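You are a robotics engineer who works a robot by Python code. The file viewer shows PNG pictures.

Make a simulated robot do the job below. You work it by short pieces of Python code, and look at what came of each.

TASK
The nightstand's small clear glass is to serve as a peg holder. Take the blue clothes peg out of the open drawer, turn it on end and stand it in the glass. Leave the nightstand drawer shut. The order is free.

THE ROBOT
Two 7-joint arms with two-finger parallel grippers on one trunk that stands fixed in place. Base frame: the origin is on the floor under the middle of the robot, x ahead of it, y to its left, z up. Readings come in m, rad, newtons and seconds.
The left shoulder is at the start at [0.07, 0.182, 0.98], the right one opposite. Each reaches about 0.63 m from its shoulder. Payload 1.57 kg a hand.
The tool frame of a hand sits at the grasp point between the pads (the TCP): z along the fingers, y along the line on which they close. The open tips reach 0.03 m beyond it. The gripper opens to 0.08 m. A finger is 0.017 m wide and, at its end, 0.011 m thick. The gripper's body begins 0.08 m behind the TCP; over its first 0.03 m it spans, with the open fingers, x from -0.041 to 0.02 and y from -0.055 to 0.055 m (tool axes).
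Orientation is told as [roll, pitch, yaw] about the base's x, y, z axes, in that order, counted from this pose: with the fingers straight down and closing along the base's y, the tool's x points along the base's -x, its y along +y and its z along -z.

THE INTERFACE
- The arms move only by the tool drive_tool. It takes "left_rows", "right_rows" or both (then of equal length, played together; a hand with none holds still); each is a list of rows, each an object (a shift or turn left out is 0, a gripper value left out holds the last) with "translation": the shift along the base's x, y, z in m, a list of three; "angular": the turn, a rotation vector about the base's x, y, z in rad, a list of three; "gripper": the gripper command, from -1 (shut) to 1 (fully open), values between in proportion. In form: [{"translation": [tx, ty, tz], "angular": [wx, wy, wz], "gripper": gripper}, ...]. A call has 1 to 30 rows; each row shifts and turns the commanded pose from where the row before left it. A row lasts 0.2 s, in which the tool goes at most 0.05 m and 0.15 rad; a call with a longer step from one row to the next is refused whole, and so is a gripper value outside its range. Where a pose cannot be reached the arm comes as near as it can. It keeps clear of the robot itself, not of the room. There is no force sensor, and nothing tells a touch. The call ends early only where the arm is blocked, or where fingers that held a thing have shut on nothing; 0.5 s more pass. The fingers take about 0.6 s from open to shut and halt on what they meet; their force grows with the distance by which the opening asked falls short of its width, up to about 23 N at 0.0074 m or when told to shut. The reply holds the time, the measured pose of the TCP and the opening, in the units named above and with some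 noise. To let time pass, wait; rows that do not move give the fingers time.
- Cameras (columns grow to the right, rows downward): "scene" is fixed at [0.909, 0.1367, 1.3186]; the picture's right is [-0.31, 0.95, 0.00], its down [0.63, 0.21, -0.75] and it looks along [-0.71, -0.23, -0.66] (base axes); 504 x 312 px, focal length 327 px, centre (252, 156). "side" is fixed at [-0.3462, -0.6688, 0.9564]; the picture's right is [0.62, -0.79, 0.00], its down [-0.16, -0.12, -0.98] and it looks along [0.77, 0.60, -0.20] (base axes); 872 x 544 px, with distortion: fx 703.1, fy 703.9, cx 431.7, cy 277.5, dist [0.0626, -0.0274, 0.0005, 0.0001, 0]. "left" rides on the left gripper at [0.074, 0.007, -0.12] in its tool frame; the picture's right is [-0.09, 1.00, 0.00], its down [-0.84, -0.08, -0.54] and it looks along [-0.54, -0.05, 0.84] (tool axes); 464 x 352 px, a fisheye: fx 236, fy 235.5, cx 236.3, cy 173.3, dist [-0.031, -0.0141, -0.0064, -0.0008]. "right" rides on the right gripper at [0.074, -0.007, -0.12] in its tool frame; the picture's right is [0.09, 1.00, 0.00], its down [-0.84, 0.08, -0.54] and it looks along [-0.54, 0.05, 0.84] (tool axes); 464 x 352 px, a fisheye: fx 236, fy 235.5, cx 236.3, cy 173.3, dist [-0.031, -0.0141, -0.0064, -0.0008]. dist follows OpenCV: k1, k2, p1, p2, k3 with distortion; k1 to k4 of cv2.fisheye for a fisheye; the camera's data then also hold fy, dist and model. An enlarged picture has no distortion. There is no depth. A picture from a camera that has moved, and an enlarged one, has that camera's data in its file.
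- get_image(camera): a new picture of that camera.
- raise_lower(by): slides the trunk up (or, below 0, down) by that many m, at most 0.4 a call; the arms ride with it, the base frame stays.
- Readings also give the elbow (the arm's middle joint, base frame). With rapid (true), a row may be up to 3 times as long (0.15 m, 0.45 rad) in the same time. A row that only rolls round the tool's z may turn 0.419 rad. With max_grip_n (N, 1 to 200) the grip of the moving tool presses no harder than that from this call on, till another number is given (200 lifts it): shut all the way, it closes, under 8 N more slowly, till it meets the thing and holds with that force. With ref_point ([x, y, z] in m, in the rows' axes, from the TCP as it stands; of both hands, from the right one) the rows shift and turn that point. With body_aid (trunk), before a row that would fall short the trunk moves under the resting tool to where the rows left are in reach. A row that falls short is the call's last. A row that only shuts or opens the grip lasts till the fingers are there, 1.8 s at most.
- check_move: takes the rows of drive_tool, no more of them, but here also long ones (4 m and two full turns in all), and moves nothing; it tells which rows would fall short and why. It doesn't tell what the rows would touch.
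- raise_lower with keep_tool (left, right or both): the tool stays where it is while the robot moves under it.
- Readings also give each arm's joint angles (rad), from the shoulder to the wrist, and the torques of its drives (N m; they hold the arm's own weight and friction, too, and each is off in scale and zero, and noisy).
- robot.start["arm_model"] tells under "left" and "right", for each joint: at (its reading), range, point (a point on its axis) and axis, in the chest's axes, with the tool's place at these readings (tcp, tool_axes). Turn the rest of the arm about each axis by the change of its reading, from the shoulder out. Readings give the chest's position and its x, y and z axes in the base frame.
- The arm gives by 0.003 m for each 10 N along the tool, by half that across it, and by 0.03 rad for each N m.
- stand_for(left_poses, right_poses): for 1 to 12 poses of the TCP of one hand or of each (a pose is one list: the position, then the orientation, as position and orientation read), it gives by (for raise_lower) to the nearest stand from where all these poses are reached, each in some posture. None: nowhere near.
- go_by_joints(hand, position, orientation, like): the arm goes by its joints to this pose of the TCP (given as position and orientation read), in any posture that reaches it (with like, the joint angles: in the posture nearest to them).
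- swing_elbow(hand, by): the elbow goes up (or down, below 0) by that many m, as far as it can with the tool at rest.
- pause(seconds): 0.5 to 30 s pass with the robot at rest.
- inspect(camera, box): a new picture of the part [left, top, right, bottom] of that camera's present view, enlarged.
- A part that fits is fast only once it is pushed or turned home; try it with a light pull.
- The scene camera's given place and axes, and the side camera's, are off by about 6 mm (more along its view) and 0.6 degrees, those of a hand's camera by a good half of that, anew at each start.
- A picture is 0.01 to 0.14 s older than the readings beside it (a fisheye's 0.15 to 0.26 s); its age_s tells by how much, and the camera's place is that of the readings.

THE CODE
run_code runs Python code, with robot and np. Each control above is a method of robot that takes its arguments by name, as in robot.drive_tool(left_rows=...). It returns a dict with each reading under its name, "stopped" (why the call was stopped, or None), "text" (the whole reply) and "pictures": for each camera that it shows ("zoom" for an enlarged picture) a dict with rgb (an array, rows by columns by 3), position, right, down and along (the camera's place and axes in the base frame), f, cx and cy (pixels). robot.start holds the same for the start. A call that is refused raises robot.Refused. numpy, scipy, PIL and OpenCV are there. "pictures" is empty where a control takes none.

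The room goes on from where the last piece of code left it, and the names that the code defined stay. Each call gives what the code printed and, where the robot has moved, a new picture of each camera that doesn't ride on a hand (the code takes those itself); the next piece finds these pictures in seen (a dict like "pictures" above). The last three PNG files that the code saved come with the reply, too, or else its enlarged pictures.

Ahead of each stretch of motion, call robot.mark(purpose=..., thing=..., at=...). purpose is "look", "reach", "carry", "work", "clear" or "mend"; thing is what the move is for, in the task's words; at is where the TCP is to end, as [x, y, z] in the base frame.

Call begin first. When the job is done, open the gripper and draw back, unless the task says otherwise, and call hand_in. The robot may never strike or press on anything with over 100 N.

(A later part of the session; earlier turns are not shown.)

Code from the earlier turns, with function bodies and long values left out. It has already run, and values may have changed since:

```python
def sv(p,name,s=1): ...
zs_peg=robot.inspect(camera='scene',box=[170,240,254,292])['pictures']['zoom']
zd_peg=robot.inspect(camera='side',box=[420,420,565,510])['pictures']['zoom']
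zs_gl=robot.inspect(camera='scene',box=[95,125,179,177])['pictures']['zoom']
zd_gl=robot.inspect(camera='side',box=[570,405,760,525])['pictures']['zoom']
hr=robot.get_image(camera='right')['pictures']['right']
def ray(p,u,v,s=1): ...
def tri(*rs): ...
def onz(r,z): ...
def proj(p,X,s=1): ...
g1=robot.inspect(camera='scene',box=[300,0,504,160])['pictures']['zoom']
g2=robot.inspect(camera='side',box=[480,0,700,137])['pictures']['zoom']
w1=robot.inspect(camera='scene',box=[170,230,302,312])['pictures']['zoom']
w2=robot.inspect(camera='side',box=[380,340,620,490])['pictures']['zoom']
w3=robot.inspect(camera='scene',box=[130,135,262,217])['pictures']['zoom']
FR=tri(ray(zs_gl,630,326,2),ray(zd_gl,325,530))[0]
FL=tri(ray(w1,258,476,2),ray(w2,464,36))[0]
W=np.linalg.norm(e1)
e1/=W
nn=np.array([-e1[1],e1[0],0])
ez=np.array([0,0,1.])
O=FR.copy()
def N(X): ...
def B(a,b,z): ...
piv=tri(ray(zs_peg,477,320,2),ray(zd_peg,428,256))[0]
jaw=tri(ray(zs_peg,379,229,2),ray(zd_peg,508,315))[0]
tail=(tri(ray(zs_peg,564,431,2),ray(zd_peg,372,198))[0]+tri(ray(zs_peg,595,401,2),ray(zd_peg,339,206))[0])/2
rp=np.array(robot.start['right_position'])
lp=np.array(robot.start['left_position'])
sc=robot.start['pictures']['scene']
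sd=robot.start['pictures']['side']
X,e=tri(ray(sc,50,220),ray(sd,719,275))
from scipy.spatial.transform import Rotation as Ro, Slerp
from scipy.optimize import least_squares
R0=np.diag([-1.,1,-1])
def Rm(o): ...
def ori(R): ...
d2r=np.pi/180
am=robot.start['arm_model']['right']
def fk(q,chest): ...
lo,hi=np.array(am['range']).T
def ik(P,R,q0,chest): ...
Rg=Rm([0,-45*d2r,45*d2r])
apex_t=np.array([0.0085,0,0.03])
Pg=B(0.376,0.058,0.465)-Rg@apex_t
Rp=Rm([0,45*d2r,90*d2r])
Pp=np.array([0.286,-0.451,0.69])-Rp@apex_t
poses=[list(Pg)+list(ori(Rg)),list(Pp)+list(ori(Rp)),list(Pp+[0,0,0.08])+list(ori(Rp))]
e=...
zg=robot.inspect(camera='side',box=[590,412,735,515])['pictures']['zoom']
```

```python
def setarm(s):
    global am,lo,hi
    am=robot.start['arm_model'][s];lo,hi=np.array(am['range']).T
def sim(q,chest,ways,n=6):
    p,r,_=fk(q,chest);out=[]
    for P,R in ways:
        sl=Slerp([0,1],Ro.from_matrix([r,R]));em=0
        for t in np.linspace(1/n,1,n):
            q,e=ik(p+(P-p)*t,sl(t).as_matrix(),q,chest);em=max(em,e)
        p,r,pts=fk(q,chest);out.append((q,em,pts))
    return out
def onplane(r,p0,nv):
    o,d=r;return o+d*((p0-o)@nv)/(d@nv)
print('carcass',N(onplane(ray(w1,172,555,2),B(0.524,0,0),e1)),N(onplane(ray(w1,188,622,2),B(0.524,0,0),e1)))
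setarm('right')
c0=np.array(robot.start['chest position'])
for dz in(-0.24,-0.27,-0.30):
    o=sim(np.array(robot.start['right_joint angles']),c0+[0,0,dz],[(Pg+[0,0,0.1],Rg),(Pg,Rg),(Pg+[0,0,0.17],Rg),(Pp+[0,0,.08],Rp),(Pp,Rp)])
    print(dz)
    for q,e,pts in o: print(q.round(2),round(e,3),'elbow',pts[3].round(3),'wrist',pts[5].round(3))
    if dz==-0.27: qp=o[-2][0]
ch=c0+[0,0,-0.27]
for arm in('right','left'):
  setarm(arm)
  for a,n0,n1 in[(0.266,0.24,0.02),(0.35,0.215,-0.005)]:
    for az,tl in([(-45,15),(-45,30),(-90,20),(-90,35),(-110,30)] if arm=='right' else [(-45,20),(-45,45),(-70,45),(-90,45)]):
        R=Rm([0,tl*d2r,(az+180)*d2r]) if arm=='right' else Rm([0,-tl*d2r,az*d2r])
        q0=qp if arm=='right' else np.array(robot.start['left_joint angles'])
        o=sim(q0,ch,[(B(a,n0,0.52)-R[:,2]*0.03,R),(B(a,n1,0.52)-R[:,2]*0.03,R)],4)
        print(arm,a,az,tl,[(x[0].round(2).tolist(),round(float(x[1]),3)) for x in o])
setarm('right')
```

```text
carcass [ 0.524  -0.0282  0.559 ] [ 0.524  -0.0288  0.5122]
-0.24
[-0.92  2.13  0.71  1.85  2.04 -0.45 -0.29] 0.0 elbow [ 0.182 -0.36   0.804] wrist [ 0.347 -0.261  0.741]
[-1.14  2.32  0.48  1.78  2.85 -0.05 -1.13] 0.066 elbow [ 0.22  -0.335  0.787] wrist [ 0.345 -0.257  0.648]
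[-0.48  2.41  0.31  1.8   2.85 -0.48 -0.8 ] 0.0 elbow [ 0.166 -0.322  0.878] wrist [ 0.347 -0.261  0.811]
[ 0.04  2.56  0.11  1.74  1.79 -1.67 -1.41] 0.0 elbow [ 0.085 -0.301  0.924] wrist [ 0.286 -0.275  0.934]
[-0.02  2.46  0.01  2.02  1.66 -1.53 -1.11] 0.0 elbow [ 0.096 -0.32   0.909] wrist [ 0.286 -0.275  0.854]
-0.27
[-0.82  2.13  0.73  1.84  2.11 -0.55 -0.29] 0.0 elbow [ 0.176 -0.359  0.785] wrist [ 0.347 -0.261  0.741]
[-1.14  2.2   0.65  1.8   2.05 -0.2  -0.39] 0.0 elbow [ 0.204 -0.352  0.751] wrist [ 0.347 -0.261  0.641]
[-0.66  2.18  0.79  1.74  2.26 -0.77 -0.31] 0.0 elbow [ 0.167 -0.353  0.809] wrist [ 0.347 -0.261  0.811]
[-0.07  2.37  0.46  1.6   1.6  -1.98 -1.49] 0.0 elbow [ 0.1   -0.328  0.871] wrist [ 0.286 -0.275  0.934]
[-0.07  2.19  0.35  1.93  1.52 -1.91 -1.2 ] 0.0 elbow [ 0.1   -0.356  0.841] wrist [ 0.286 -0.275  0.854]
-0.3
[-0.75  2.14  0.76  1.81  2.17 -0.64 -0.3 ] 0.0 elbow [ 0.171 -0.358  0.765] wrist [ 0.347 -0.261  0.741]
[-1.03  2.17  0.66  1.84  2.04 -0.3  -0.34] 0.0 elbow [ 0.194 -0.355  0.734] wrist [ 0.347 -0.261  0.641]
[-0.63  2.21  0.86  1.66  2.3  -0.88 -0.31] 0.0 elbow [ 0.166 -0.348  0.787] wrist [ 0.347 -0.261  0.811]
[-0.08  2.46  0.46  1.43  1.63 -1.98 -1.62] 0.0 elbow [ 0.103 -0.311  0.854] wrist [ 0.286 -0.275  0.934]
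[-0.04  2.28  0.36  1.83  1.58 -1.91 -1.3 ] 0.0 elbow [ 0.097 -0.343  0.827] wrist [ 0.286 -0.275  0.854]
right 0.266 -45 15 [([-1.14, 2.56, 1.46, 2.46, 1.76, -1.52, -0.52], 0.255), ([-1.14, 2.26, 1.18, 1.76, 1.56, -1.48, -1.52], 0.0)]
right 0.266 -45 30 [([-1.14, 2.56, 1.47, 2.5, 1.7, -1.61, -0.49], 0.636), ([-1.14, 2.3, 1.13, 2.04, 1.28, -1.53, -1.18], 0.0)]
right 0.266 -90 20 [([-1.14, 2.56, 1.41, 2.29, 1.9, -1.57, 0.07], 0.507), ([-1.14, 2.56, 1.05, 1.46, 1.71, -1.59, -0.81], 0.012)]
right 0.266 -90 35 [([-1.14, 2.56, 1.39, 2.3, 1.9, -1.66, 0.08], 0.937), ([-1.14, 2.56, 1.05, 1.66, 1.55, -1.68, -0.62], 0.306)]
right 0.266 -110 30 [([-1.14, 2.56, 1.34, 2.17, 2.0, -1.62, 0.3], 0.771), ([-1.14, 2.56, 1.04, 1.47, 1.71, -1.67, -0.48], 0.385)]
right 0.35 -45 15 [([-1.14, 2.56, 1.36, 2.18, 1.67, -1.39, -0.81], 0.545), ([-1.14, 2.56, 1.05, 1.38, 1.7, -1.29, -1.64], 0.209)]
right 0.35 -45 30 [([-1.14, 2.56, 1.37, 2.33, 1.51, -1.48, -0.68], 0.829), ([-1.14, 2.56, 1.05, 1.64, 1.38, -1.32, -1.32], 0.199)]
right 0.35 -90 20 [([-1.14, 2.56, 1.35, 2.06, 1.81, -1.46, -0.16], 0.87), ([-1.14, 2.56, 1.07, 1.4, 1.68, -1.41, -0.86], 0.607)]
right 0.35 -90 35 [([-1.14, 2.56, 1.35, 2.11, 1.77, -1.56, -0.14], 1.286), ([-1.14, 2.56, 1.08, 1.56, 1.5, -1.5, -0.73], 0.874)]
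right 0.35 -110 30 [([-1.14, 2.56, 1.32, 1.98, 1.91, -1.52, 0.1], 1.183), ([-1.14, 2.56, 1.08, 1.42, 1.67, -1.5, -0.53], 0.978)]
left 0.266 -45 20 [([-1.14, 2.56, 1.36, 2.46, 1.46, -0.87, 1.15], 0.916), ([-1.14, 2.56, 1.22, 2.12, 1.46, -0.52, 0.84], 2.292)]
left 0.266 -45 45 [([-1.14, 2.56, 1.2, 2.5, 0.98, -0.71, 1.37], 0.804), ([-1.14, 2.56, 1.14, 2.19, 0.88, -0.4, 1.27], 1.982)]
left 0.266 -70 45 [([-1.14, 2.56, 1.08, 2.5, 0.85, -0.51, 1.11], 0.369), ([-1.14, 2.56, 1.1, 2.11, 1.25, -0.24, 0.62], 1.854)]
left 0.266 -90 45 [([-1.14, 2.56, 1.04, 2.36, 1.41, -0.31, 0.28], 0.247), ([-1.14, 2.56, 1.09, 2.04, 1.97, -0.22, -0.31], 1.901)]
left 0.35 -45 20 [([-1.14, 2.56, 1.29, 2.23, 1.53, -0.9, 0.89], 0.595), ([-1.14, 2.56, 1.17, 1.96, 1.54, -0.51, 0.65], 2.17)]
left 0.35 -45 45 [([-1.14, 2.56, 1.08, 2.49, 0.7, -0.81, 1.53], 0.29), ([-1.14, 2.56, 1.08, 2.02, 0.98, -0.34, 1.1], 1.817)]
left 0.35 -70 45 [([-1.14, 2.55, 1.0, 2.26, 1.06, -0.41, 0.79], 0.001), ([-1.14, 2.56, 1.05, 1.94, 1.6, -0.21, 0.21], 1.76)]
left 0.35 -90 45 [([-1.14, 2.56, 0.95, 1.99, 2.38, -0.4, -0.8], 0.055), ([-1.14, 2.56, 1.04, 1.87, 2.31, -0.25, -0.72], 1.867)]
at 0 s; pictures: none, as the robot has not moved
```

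```python
ch=c0+[0,0,-0.30]
for az in(-80,-70,-60):
    Rp=Rm([0,45*d2r,(az+180)*d2r]); Pp=np.array([0.286,-0.451,0.69])-Rp@apex_t
    o=sim(np.array(robot.start['right_joint angles']),ch,[(Pg+[0,0,0.1],Rg),(Pg,Rg),(Pg+[0,0,0.17],Rg),(Pp+[0,0,.08],Rp),(Pp,Rp)])
    print(az)
    for q,e,pts in o[-2:]: print(q.round(2),round(e,3),'elbow',pts[3].round(3),'wrist',pts[5].round(3))
    if az==-70: qp=o[-2][0]
for a,n0,n1,z,opts in[(0.266,0.24,0.025,0.518,[(-45,0),(-45,8),(-20,10),(0,10)]),(0.21,0.215,-0.002,0.54,[(-45,15),(-45,22),(-45,30),(-70,30)]),(0.16,0.215,-0.002,0.54,[(-45,22),(-70,30)])]:
    for az,tl in opts:
        R=Rm([0,tl*d2r,(az+180)*d2r])
        o=sim(qp,ch,[(B(a,n0,z)-R[:,2]*0.03,R),(B(a,(n0+n1)/2,z)-R[:,2]*0.03,R),(B(a,n1,z)-R[:,2]*0.03,R)],3)
        print(a,az,tl,[(x[0].round(2).tolist(),round(float(x[1]),3)) for x in o],o[0][2][5])
# chest extent
print('chest front-right-bottom',tri(ray(sc,258,88),ray(sd,275,258)))
print('bed edge',[N(onz(ray(sc,*q),0.55)) for q in[(407,311),(503,252)]], N(np.array(robot.start['left_position'])))
```

```text
-80
[ 0.03  2.34  0.53  1.57  1.56 -2.   -1.72] 0.0 elbow [ 0.084 -0.332  0.84 ] wrist [ 0.256 -0.278  0.934]
[ 0.08  2.11  0.4   1.96  1.48 -1.97 -1.44] 0.0 elbow [ 0.08  -0.365  0.801] wrist [ 0.256 -0.278  0.854]
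-70
[ 0.14  2.22  0.56  1.67  1.52 -2.   -1.86] 0.0 elbow [ 0.068 -0.349  0.823] wrist [ 0.226 -0.286  0.934]
[ 0.27  1.97  0.36  2.06  1.41 -2.   -1.63] 0.0 elbow [ 0.065 -0.38   0.774] wrist [ 0.226 -0.286  0.854]
-60
[ 0.25  2.11  0.58  1.72  1.5  -2.   -2.04] 0.0 elbow [ 0.057 -0.363  0.803] wrist [ 0.198 -0.299  0.934]
[ 0.58  1.86  0.19  2.12  1.38 -2.   -1.84] 0.0 elbow [ 0.052 -0.39   0.747] wrist [ 0.198 -0.299  0.854]
0.266 -45 0 [([-0.8, 2.56, 1.17, 2.26, 2.13, -1.26, -0.91], 0.001), ([-0.87, 2.34, 1.05, 1.94, 2.01, -1.42, -1.38], 0.0), ([-1.01, 2.37, 1.02, 1.37, 1.98, -1.52, -1.88], 0.0)] [ 0.2567 -0.0941  0.758 ]
0.266 -45 8 [([-1.12, 2.56, 1.56, 2.33, 1.92, -1.57, -0.63], 0.081), ([-1.14, 2.31, 1.42, 2.07, 1.78, -1.65, -1.14], 0.0), ([-1.14, 2.28, 1.29, 1.59, 1.71, -1.6, -1.67], 0.0)] [ 0.2337 -0.0821  0.7564]
0.266 -20 10 [([-1.07, 2.56, 1.54, 2.41, 1.89, -1.52, -1.0], 0.027), ([-1.14, 2.24, 1.45, 2.16, 1.74, -1.61, -1.55], 0.0), ([-1.14, 2.19, 1.31, 1.69, 1.67, -1.55, -2.08], 0.0)] [ 0.218  -0.0837  0.7547]
0.266 0 10 [([-0.72, 2.56, 1.21, 2.45, 1.98, -1.19, -1.46], 0.001), ([-0.79, 2.24, 1.03, 2.18, 1.85, -1.33, -1.99], 0.0), ([-0.91, 2.21, 0.98, 1.69, 1.84, -1.37, -2.5], 0.0)] [ 0.215  -0.0941  0.7544]
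0.21 -45 15 [([-0.4, 2.56, 1.05, 2.5, 2.21, -1.26, -0.85], 0.04), ([-0.45, 2.23, 0.76, 2.27, 1.9, -1.41, -1.28], 0.0), ([-0.61, 2.19, 0.69, 1.78, 1.8, -1.4, -1.76], 0.0)] [ 0.1955 -0.1049  0.7737]
0.21 -45 22 [([-0.9, 2.56, 1.56, 2.5, 2.06, -1.67, -0.5], 0.116), ([-0.99, 2.13, 1.41, 2.39, 1.69, -1.78, -1.05], 0.0), ([-1.06, 2.01, 1.32, 1.94, 1.47, -1.7, -1.6], 0.0)] [ 0.1858 -0.0873  0.7699]
0.21 -45 30 [([-0.89, 2.56, 1.57, 2.5, 2.04, -1.73, -0.5], 0.324), ([-1.0, 2.22, 1.4, 2.5, 1.62, -1.83, -0.86], 0.024), ([-1.06, 2.0, 1.3, 2.11, 1.33, -1.71, -1.45], 0.0)] [ 0.1845 -0.0872  0.7714]
0.21 -70 30 [([-1.01, 2.56, 1.57, 2.46, 2.05, -1.81, -0.1], 0.347), ([-1.08, 2.4, 1.4, 2.25, 1.71, -1.94, -0.49], 0.0), ([-1.11, 2.24, 1.29, 1.87, 1.41, -1.85, -1.06], 0.0)] [ 0.2007 -0.0856  0.7617]
0.16 -45 22 [([-0.42, 2.56, 1.19, 2.5, 2.3, -1.45, -0.77], 0.413), ([-0.51, 1.93, 0.97, 2.5, 1.77, -1.72, -1.2], 0.101), ([-0.6, 1.83, 0.87, 2.07, 1.5, -1.65, -1.69], 0.0)] [ 0.1814 -0.0967  0.7838]
0.16 -70 30 [([-0.95, 2.56, 1.57, 2.5, 2.2, -1.82, -0.05], 0.264), ([-1.04, 2.18, 1.42, 2.47, 1.74, -1.99, -0.49], 0.013), ([-1.09, 2.0, 1.32, 2.06, 1.37, -1.91, -1.11], 0.0)] [ 0.1894 -0.0872  0.7649]
chest front-right-bottom (array([ 0.1063, -0.1109,  0.8346]), array([0.0024, 0.0024]))
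bed edge [array([0.7605, 0.4088, 0.55  ]), array([0.7625, 0.7553, 0.55  ])] [0.5731 0.4222 0.9467]
at 0 s; pictures: none, as the robot has not moved
```

```python
cmdP=np.array(robot.start['right_position']);cmdR=Rm([0,0,0]);cmdG=1.0
def gw(w): return w/0.04-1
def show(r):
    print('stopped',r['stopped'],'t',r['time']);print('P',r['right_position'],'cmd',cmdP,'O',r['right_orientation'],ori(cmdR),'w',r['right_grip_width'])
    print('q',r['right_joint angles'],'tau',r['right_joint torques'],'elbow',r['right_elbow'],'chest',r['chest position'])
def mkrows(poses,g=None):
    rows=[];p,R=cmdP,cmdR;n=len(poses)
    for i,(P,Q) in enumerate(poses):
        row={'translation':[float(x) for x in P-p],'angular':[float(x) for x in Ro.from_matrix(Q@R.T).as_rotvec()]}
        if g is not None: row['gripper']=float(cmdG+(g-cmdG)*min(1,(i+1)/min(n,5)))
        rows.append(row);p,R=P,Q
    return rows
def ease(n):
    w=np.minimum(1,np.minimum(np.arange(n)+1,n-np.arange(n))/2.5);return np.cumsum(w)/w.sum()
def line(P,R,n):
    sl=Slerp([0,1.0000001],Ro.from_matrix([cmdR,R]));return[(cmdP+(P-cmdP)*t,sl(t).as_matrix()) for t in ease(n)]
def play(poses,g=None,**k):
    global cmdP,cmdR,cmdG,last
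    last=robot.drive_tool(right_rows=mkrows(poses,g),**k)
    cmdP,cmdR=poses[-1]
    if g is not None: cmdG=g
    show(last)
    if last['stopped']: print(last['text'])
    return last
P1=B(0.368,0.076,0.80)-Rg@apex_t
ps=line(P1,Rg,11)
ck=robot.check_move(right_rows=mkrows(ps,gw(0.052)));print(ck['text'],{k:v for k,v in ck.items() if k not in('text','pictures')})
```

```text
every row is in reach {'stopped': None, 'every row is in reach': ''}
at 0 s; pictures: scene, side
```

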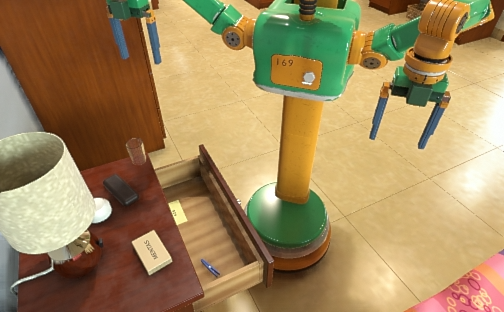

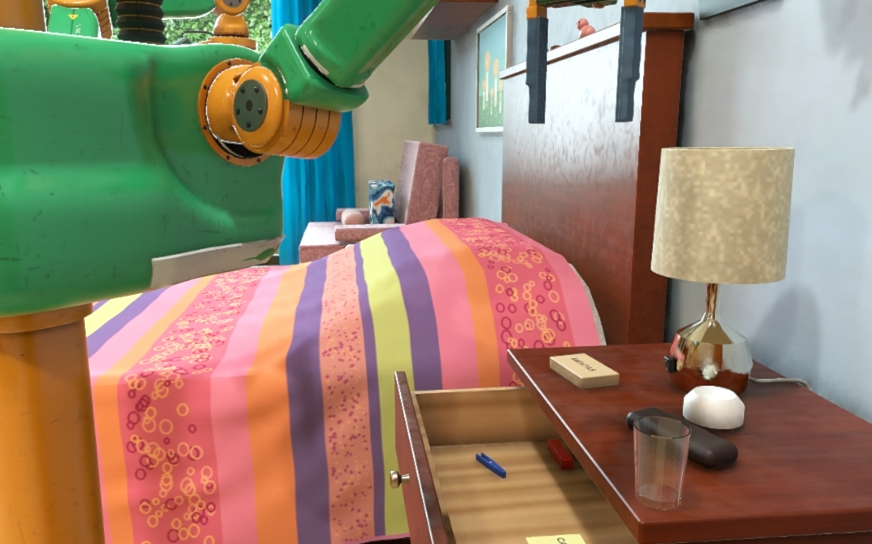

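```python
robot.mark(purpose='reach',thing='blue clothes peg',at=[float(x) for x in Pg])
r1=play(ps,gw(0.052))
def zoomat(cam,X,wd):
    p=robot.start['pictures'][cam] if cam in('scene','side') else robot.get_image(camera=cam)['pictures'][cam]
    H,Wd=p['rgb'].shape[:2];u,v=proj(p,X)[0];h=wd*H/Wd
    l=min(max(0,u-wd/2),Wd-wd);t=min(max(0,v-h/2),H-h)
    return robot.inspect(camera=cam,box=[int(round(l)),int(round(t)),int(round(l+wd)),int(round(t+h))])['pictures']['zoom']
a1=zoomat('side',cmdP-cmdR[:,2]*0.09,340);a2=zoomat('scene',cmdP-cmdR[:,2]*0.07,200);h1=robot.get_image(camera='right')['pictures']['right']
sv(a1,'a1.png');sv(a2,'a2.png',2);sv(h1,'h1.png',2)
```

```text
stopped None t 3.0
P [0.4373, -0.1506, 0.8261] cmd [ 0.434  -0.1488  0.8272] O [0.007, -0.785, 0.779] [ 0.     -0.7854  0.7854] w 0.0523
q [-0.827, 2.119, 0.602, 1.97, 1.941, -0.386, -0.169] tau [4.07, 2.52, 3.53, -0.89, -0.01, 0.45, 0.03] elbow [0.1728, -0.3609, 1.0508] chest [0.0023, -0.0004, 0.9793]
at 3 s; pictures: scene, side, a1.png, a2.png, h1.png
```

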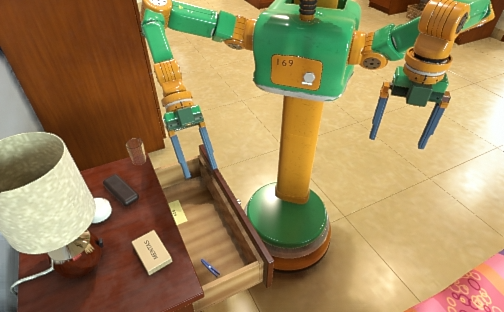

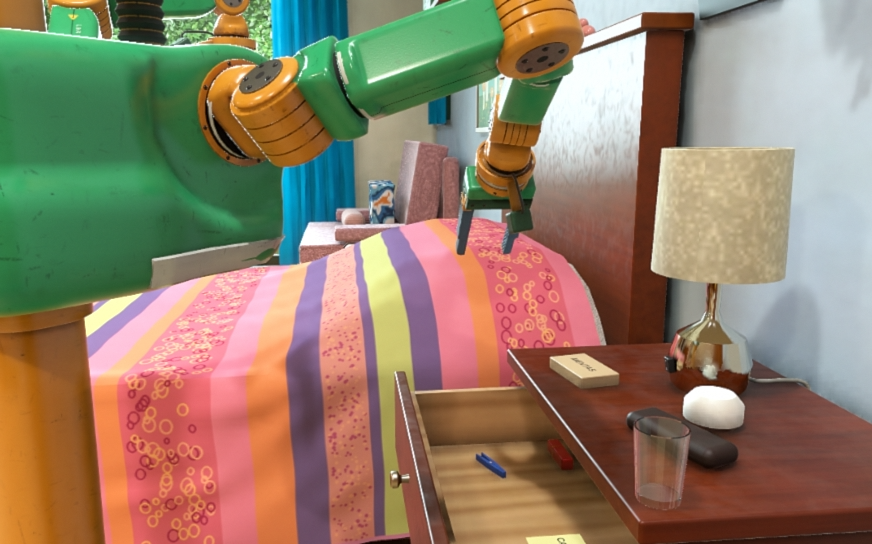

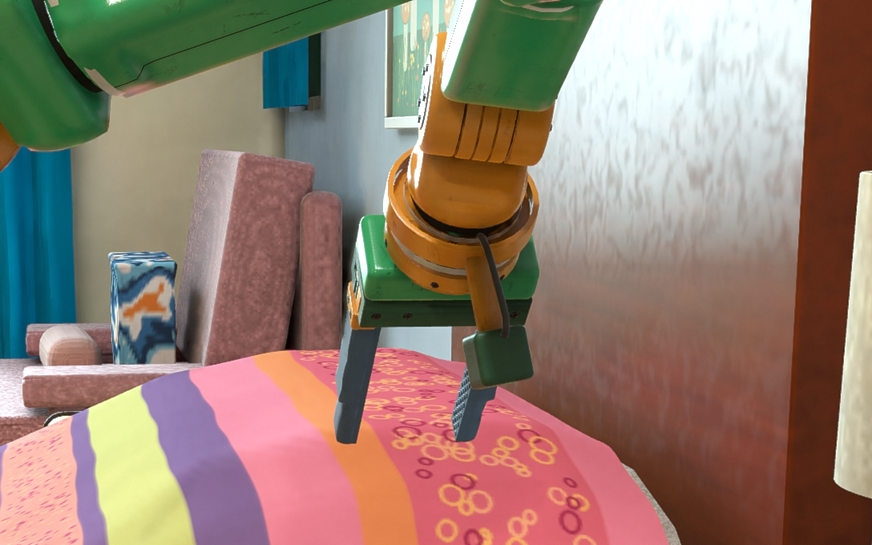

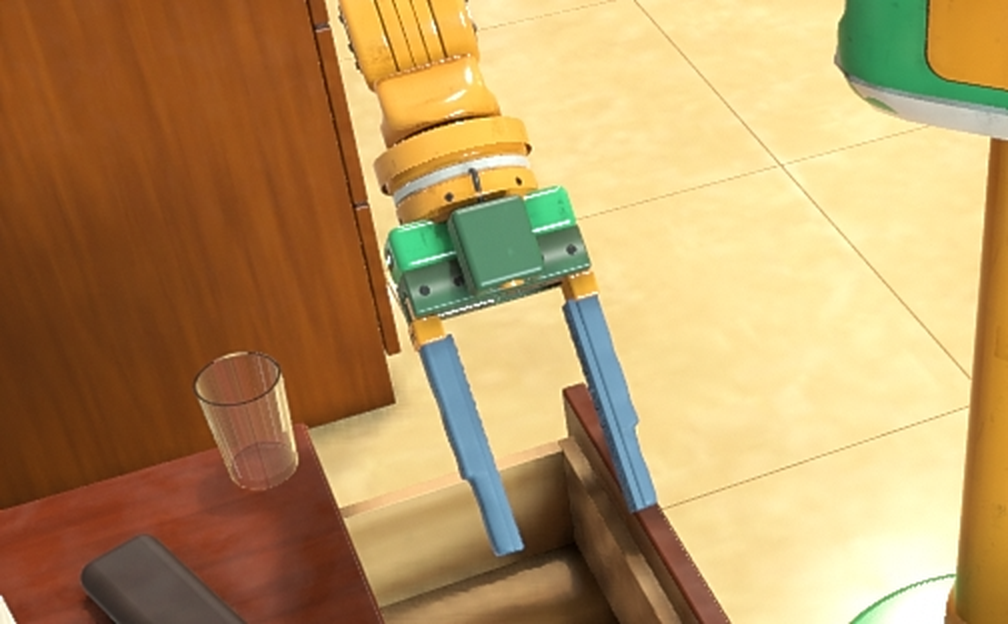

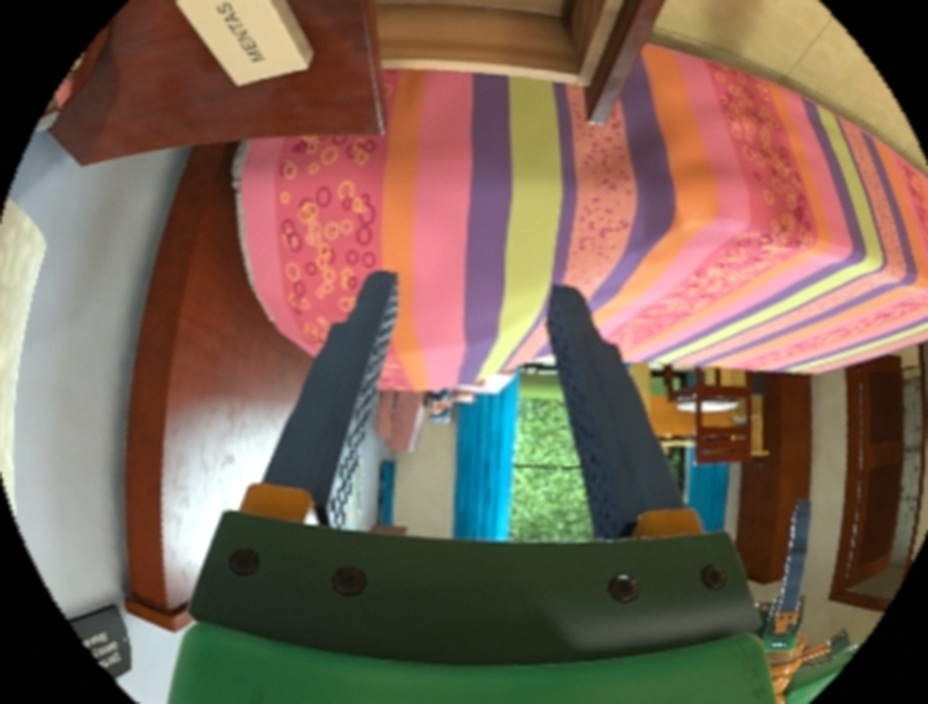

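```python
def meas(r): return np.array(r['right_position']),Rm(r['right_orientation'])
Pm1,Rm1=meas(r1)
t1d=zoomat('side',Pm1+Rm1[:,2]*0.02,145);t1s=zoomat('scene',Pm1+Rm1[:,2]*0.02,84)
sv(t1d,'t1d.png');sv(t1s,'t1s.png',2)
r2=robot.raise_lower(by=-0.28);show(r2);cmdP=cmdP+[0,0,-0.28]
Pm2,Rm2=meas(r2)
t2d=zoomat('side',(Pm2+Rm2[:,2]*0.03+piv)/2,145);t2s=zoomat('scene',(Pm2+Rm2[:,2]*0.03+piv)/2,84)
h2=robot.get_image(camera='right')['pictures']['right']
sv(t2d,'t2d.png');sv(t2s,'t2s.png',2);sv(h2,'h2.png',2)
```

```text
stopped None t 7.1
P [0.4361, -0.1489, 0.5477] cmd [ 0.434  -0.1488  0.8272] O [0.005, -0.783, 0.78] [ 0.     -0.7854  0.7854] w 0.0523
q [-0.822, 2.121, 0.593, 1.97, 1.948, -0.379, -0.176] tau [3.91, 3.18, 3.41, -1.02, 0.02, 0.51, 0.0] elbow [0.1715, -0.3634, 0.7719] chest [0.0029, -0.0002, 0.7012]
at 7 s; pictures: scene, side, t2d.png, t2s.png, h2.png
```

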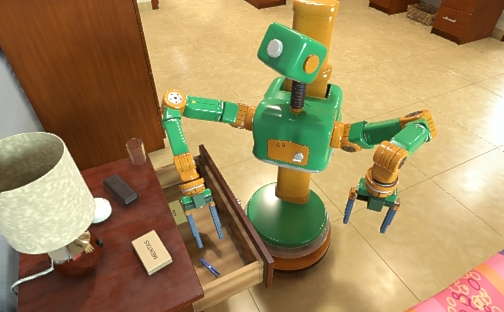

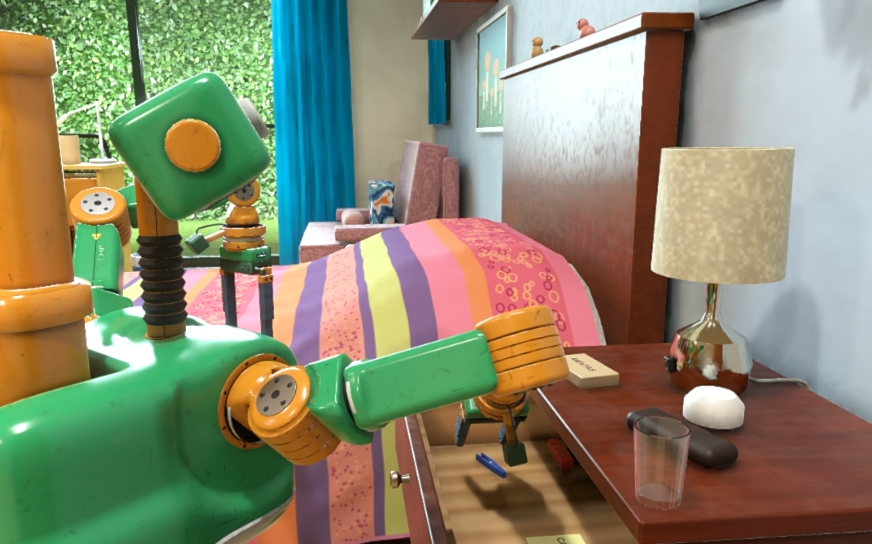

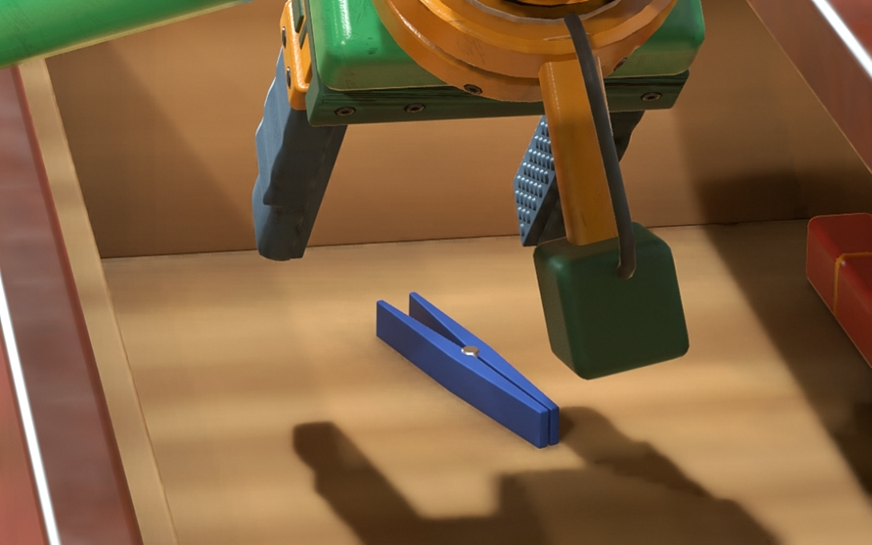

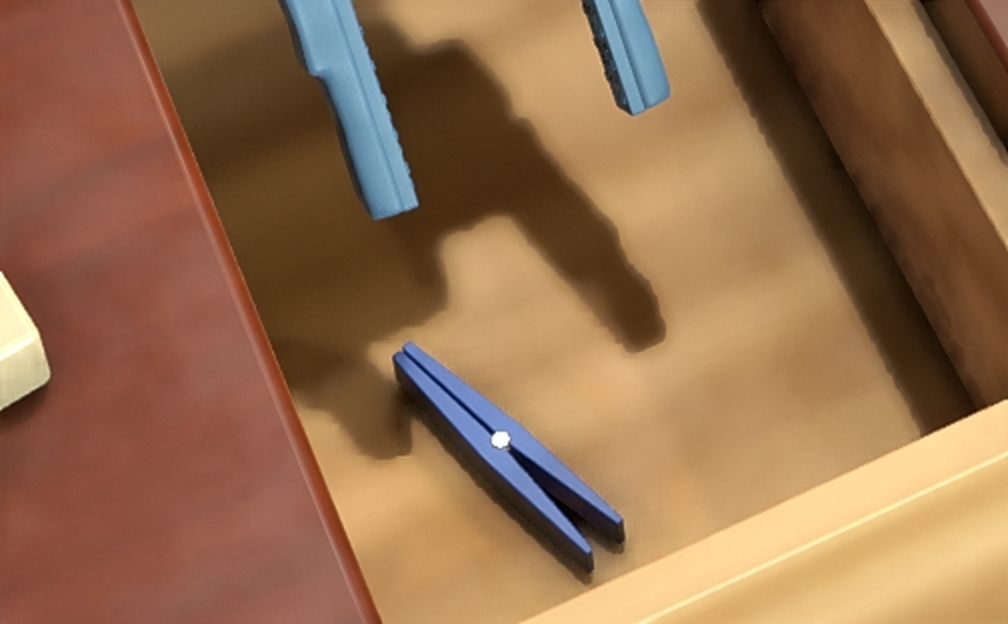

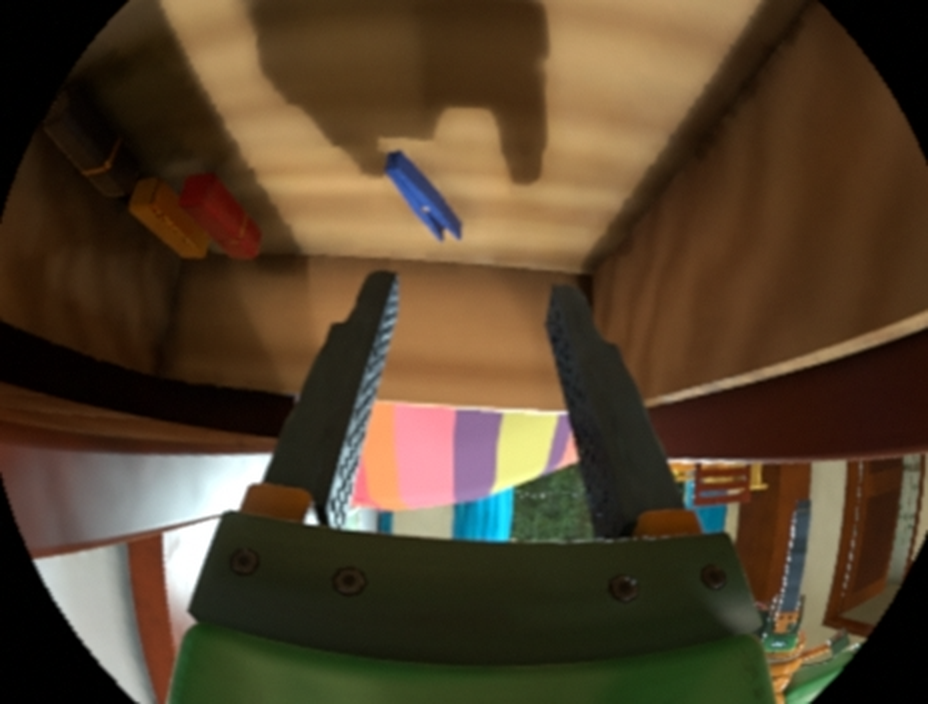

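View /workdir/runs/start0/t1d.png

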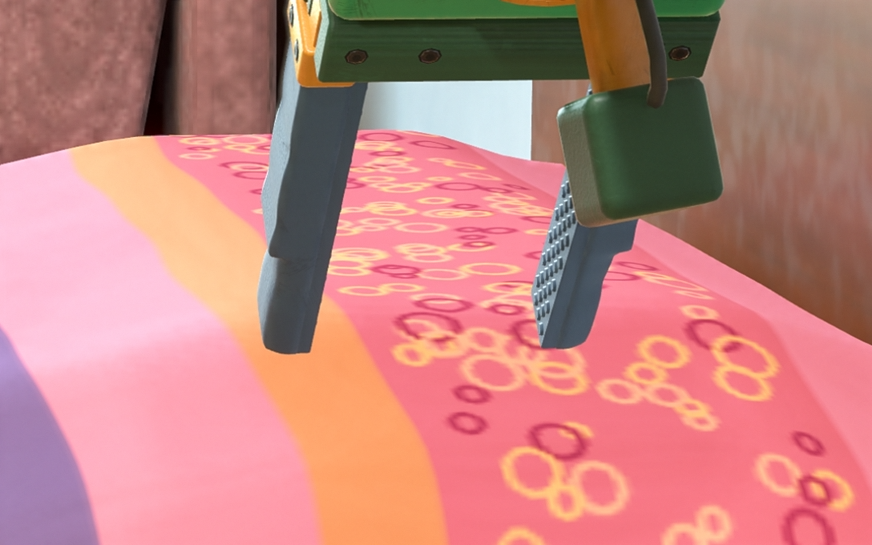

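View /workdir/runs/start0/t1s.png

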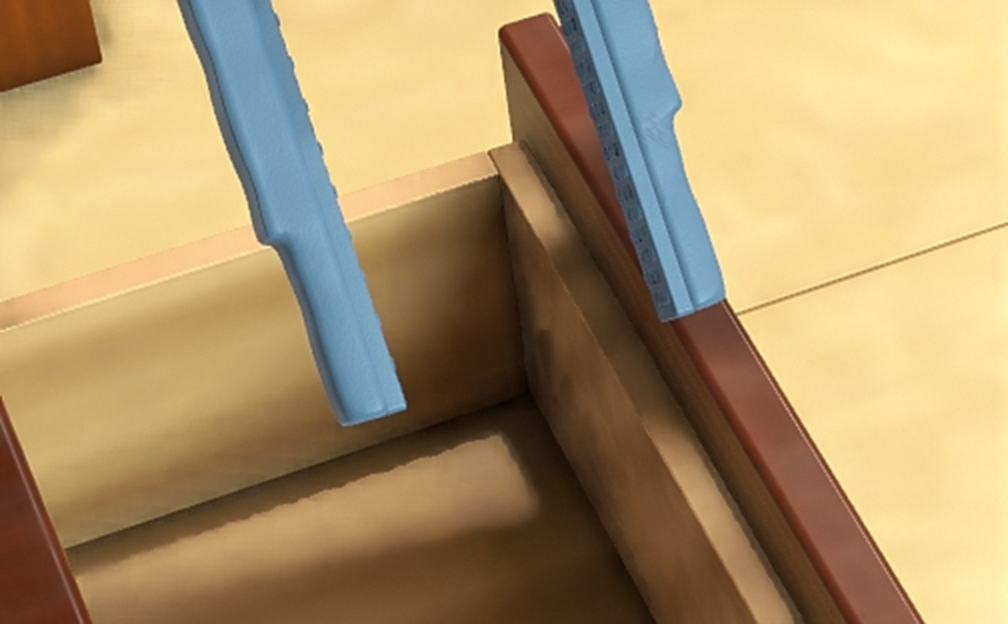

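```python
h2z=robot.inspect(camera='right',box=[160,60,305,170])['pictures']['zoom'];sv(h2z,'h2z.png',2)
print({k:v for k,v in h2z.items() if k!='rgb'})
def tp(P,R,x,y,z=0.03): return P+R@np.array([x,y,z])
for nm,p,s,P,R in[('t1d',t1d,1,Pm1,Rm1),('t2d',t2d,1,Pm2,Rm2),('t1s',t1s,2,Pm1,Rm1),('t2s',t2s,2,Pm2,Rm2),('h2z',h2z,2,Pm2,Rm2)]:
    print(nm,proj(p,[tp(P,R,x,y) for y in(0.02615,-0.02615) for x in(0.0085,-0.0085)],s).round(0).tolist())
print(proj(h2z,[jaw,piv,tail],2))
```

```text
{'position': array([ 0.3446, -0.2536,  0.5797]), 'right': array([-0.7511,  0.6573, -0.0613]), 'down': array([0.0957, 0.2003, 0.9751]), 'along': array([ 0.6532,  0.7266, -0.2134]), 'f': 660.7, 'cx': 245.1, 'cy': 418.9, 'age_s': 0.22}
t1d [[323.0, 330.0], [315.0, 270.0], [549.0, 327.0], [539.0, 267.0]]
t2d [[303.0, 233.0], [296.0, 166.0], [518.0, 223.0], [508.0, 156.0]]
t1s [[640.0, 326.0], [658.0, 320.0], [377.0, 415.0], [389.0, 411.0]]
t2s [[616.0, 123.0], [632.0, 133.0], [408.0, 209.0], [421.0, 221.0]]
h2z [[722.0, 654.0], [697.0, 772.0], [300.0, 618.0], [298.0, 740.0]]
[[271.4446 260.5379]
 [372.518  402.847 ]
 [444.1315 503.6159]]
at 7 s; pictures: h2z.png
```

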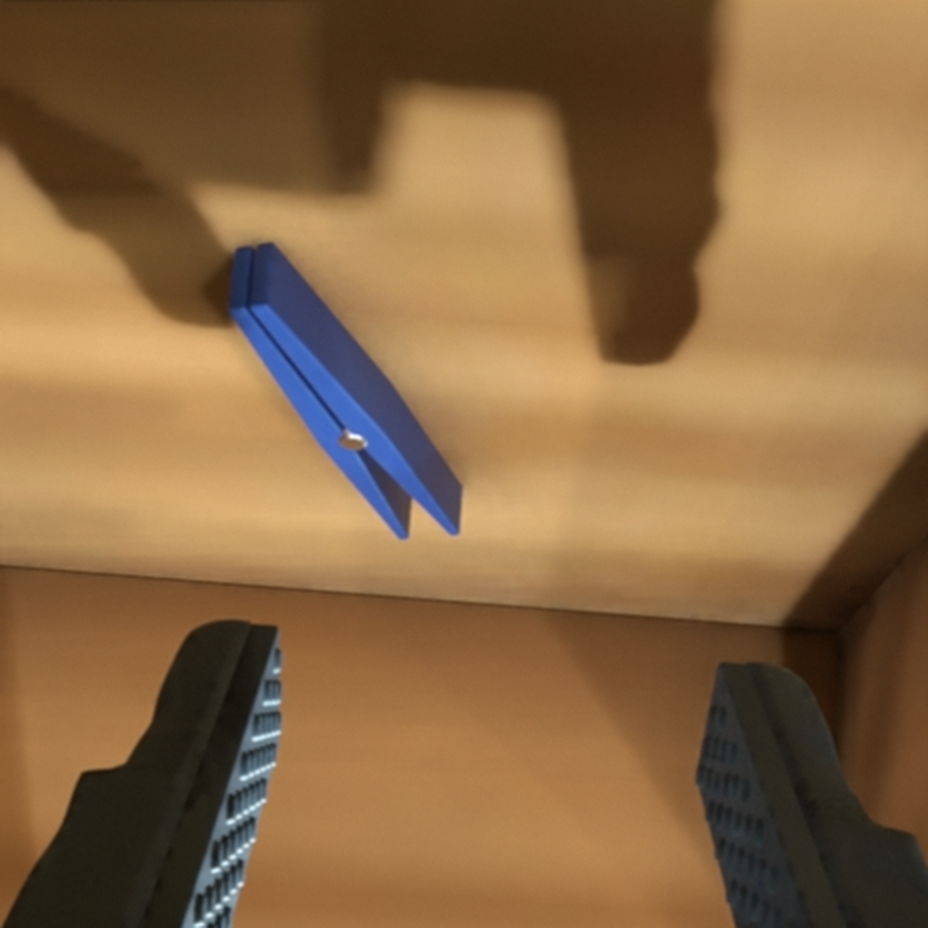

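```python
# cam corrections: x[0:6] scene, x[6:12] side, x[12:18] hand (tool frame), x[18:21] pad halfwidth, y extra, z tip
def corr(p,cam,x,R=None):
    i={'scene':0,'side':6,'right':12}[cam];t=x[i:i+3];w=x[i+3:i+6]
    if cam=='right': t=R@t;w=R@w
    M=Ro.from_rotvec(w).as_matrix();q=dict(p);q['position']=p['position']+t
    for k in('right','down','along'): q[k]=M@p[k]
    return q
Ps,Rs=meas(robot.start);Pl,Rl=np.array(robot.start['left_position']),Rm(robot.start['left_orientation'])
fobs=[(t1d,'side',1,Pm1,Rm1,.0523,1,1,(310,352)),(t1d,'side',1,Pm1,Rm1,.0523,1,-1,(542,348)),(t1d,'side',1,Pm1,Rm1,.0523,-1,-1,(532,296)),
(t2d,'side',1,Pm2,Rm2,.0523,1,1,(303,257)),(t2d,'side',1,Pm2,Rm2,.0523,1,-1,(524,246)),(t2d,'side',1,Pm2,Rm2,.0523,-1,-1,(514,185)),
(t1s,'scene',2,Pm1,Rm1,.0523,-1,-1,(407,407)),(t1s,'scene',2,Pm1,Rm1,.0523,1,1,(662,321)),
(t2s,'scene',2,Pm2,Rm2,.0523,-1,-1,(418,207)),(t2s,'scene',2,Pm2,Rm2,.0523,-1,1,(632,115)),(t2s,'scene',2,Pm2,Rm2,.0523,1,1,(617,105)),
(g2,'side',1,Ps,Rs,.0803,1,1,(226,487)),(g2,'side',1,Ps,Rs,.0803,-1,1,(260,488)),(g2,'side',1,Ps,Rs,.0803,1,-1,(538,482)),
(g1,'scene',2,Pl,Rl,.08,-1,1,(673,579)),(g1,'scene',2,Pl,Rl,.08,-1,-1,(502,547)),
(h2z,'right',2,Pm2,Rm2,.0523,1,1,(720,663)),(h2z,'right',2,Pm2,Rm2,.0523,1,-1,(277,626)),(h2z,'right',2,Pm2,Rm2,.0523,-1,1,(697,775)),(h2z,'right',2,Pm2,Rm2,.0523,-1,-1,(278,740))]
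S,D,H='scene','side','right'
pobs={'piv':[(zs_peg,S,2,None,(477,320)),(zd_peg,D,1,None,(428,255)),(h2z,H,2,Rm2,(352,441))],
'jaw':[(zs_peg,S,2,None,(378,228)),(zd_peg,D,1,None,(508,315)),(h2z,H,2,Rm2,(249,307))],
'jawb':[(zd_peg,D,1,None,(507,350)),(h2z,H,2,Rm2,(256,245))],
'tA':[(zs_peg,S,2,None,(565,432)),(zd_peg,D,1,None,(372,198)),(h2z,H,2,Rm2,(404,539))],
'tB':[(zs_peg,S,2,None,(596,402)),(zd_peg,D,1,None,(339,206)),(h2z,H,2,Rm2,(454,534))],
'rim':[(zs_gl,S,2,None,(468,220)),(zd_gl,D,1,None,(427,104)),(hr,H,2,Rs,(366,153))],
'FR':[(zs_gl,S,2,None,(630,326)),(zd_gl,D,1,None,(325,530)),(hr,H,2,Rs,(385,99))],
'FL':[(w1,S,2,None,(258,476)),(w2,D,1,None,(464,36)),(h1,H,2,Rm1,(384,135))],
'fin':[(w1,S,2,None,(751,248)),(w2,D,1,None,(91,116)),(h1,H,2,Rm1,(588,122))],
'ic':[(w1,S,2,None,(667,235)),(w2,D,1,None,(131,196))],
'knob':[(w3,S,2,None,(832,505)),(w2,D,1,None,(52,506)),(hr,H,2,Rs,(656,160))]}
sig=np.r_[[.005]*3,[.008]*3,[.005]*3,[.008]*3,[.003]*3,[.005]*3,.001,.001,.0007]
def pts_of(x): return {k:tri(*[ray(corr(p,c,x,R),*uv,s) for p,c,s,R,uv in v]) for k,v in pobs.items()}
def res(x):
    out=list(x/sig)
    for p,c,s,P,R,w,sx,sy,uv in fobs:
        X=tp(P,R,sx*(.008+x[18]),sy*(w/2+x[19]),.03+x[20]);o,d=ray(corr(p,c,x,R),*uv,s)
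        out+=list(np.cross(X-o,d)/(.0003 if c==H else .001))
    for k,v in pobs.items():
        rs=[ray(corr(p,c,x,R),*uv,s) for p,c,s,R,uv in v];X=tri(*rs)[0]
        for o,d in rs: out+=list(np.cross(X-o,d)/(.0004 if k in('piv','jaw','jawb','tA','tB') else .0013))
    return np.array(out)
sol=least_squares(res,np.zeros(21),x_scale=sig,diff_step=None);xc=sol.x;print(xc,sol.cost)
PT=pts_of(xc)
for k,(X,e) in PT.items(): print(k,X,N(X),e)
print((sol.fun[21:21+3*len(fobs)].reshape(-1,3)).round(1).tolist())
print('apex now',N(tp(Pm2,Rm2,.008,0)))
```

```text
[ 0.0074 -0.0036  0.009   0.0097 -0.0004  0.0004 -0.0006  0.002   0.0039
  0.0076  0.0028 -0.0049 -0.0006  0.0018  0.0037  0.0014 -0.0021  0.0006
 -0.0001  0.0008  0.0003] 12.689844658447745
piv [ 0.4935 -0.1245  0.4729] [0.4121 0.0511 0.4729] [0.0001 0.0003 0.0002]
jaw [ 0.4788 -0.1572  0.4726] [0.3786 0.0384 0.4726] [0.     0.0001 0.0001]
jawb [ 0.4794 -0.1567  0.4628] [0.3793 0.0383 0.4628] [0.0001 0.0001]
tA [ 0.5128 -0.094   0.4726] [0.4473 0.059  0.4726] [0.     0.0002 0.0002]
tB [ 0.5037 -0.0901  0.4726] [0.4436 0.0683 0.4726] [0.     0.0001 0.0001]
rim [ 0.2917 -0.449   0.6833] [ 0.0399 -0.0359  0.6833] [0.0003 0.0007 0.0006]
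FR [ 0.2435 -0.4487  0.6071] [ 0.0061 -0.0016  0.6071] [0.0005 0.0005 0.001 ]
FL [ 0.6233 -0.0712  0.6084] [ 0.5416 -0.0028  0.6084] [0.0001 0.0003 0.0004]
fin [0.4915 0.0427 0.5824] [0.5288 0.1709 0.5824] [0.0009 0.0003 0.0009]
ic [0.4801 0.0112 0.5555] [0.4984 0.1566 0.5555] [0.0003 0.0003]
knob [ 0.2841 -0.1113  0.5275] [0.2732 0.2085 0.5275] [0.0006 0.0007 0.0005]
[[0.5, -0.6, 0.7], [0.3, -0.3, 0.6], [-0.1, 0.3, 0.6], [0.0, -0.1, -0.1], [-0.3, 0.2, -0.2], [-0.4, 0.5, -0.1], [0.6, 0.2, -0.6], [0.5, 0.3, -0.6], [0.0, -0.5, 0.2], [-0.4, 0.1, 0.2], [-0.5, 0.3, 0.2], [-0.0, 0.0, -0.1], [-0.1, 0.2, -0.8], [-0.1, 0.3, -0.1], [0.1, 0.0, -0.2], [-0.6, -0.9, 0.6], [-0.2, 0.1, 0.0], [0.0, -0.3, -0.4], [0.3, -0.2, 0.0], [0.0, 0.1, 0.2]]
apex now [0.3697 0.0745 0.5208]
at 7 s; pictures: none, as the robot has not moved
```

```python
apex_t=np.array([0.008,0,0.0303])
def bez(ctrl,R,n,r0=0,r1=1):
    C=np.array([cmdP]+list(ctrl));ts=np.linspace(0,1,400)
    from math import comb
    m=len(C)-1;Q=sum(comb(m,i)*(ts**i*(1-ts)**(m-i))[:,None]*C[i] for i in range(m+1))
    L=np.r_[0,np.cumsum(np.linalg.norm(np.diff(Q,axis=0),axis=1))];L/=L[-1]
    sl=Slerp([0,1.0000001],Ro.from_matrix([cmdR,R]))
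    return[(np.array([np.interp(t,L,Q[:,j]) for j in range(3)]),sl(np.clip((t-r0)/(r1-r0),0,1)).as_matrix()) for t in ease(n)]
Pg=B(0.3855,0.055,0.4655)-Rg@apex_t
T=cmdP+(Pg-(Pm2+cmdP)/2)
ps=bez([T+[0,0,0.032],T+[0,0,0.02],T],Rg,7)
ck=robot.check_move(right_rows=mkrows(ps));print(ck['text'])
if 'every row' in ck['text']:
    robot.mark(purpose='reach',thing='blue clothes peg',at=[float(x) for x in Pg])
    r3=play(ps);Pm3,Rm3=meas(r3);print('apex',N(Pm3+Rm3@apex_t))
    t3s=zoomat('scene',jaw,84);t3d=zoomat('side',jaw,145);h3z=robot.inspect(camera='right',box=[180,95,300,186])['pictures']['zoom']
    sv(t3s,'t3s.png',2);sv(t3d,'t3d.png');sv(h3z,'h3z.png',2)
```

```text
every row is in reach
stopped None t 8.8
P [0.4623, -0.1524, 0.4911] cmd [ 0.4598 -0.1516  0.4923] O [0.007, -0.785, 0.781] [ 0.     -0.7854  0.7854] w 0.0523
q [-1.14, 2.217, 0.684, 1.766, 2.093, -0.241, -0.41] tau [5.26, 2.1, 3.25, -0.71, -0.01, 0.43, 0.06] elbow [0.2076, -0.3505, 0.7438] chest [0.0031, -0.0002, 0.7012]
apex [0.386  0.0536 0.464 ]
at 9 s; pictures: scene, side, t3s.png, t3d.png, h3z.png
```

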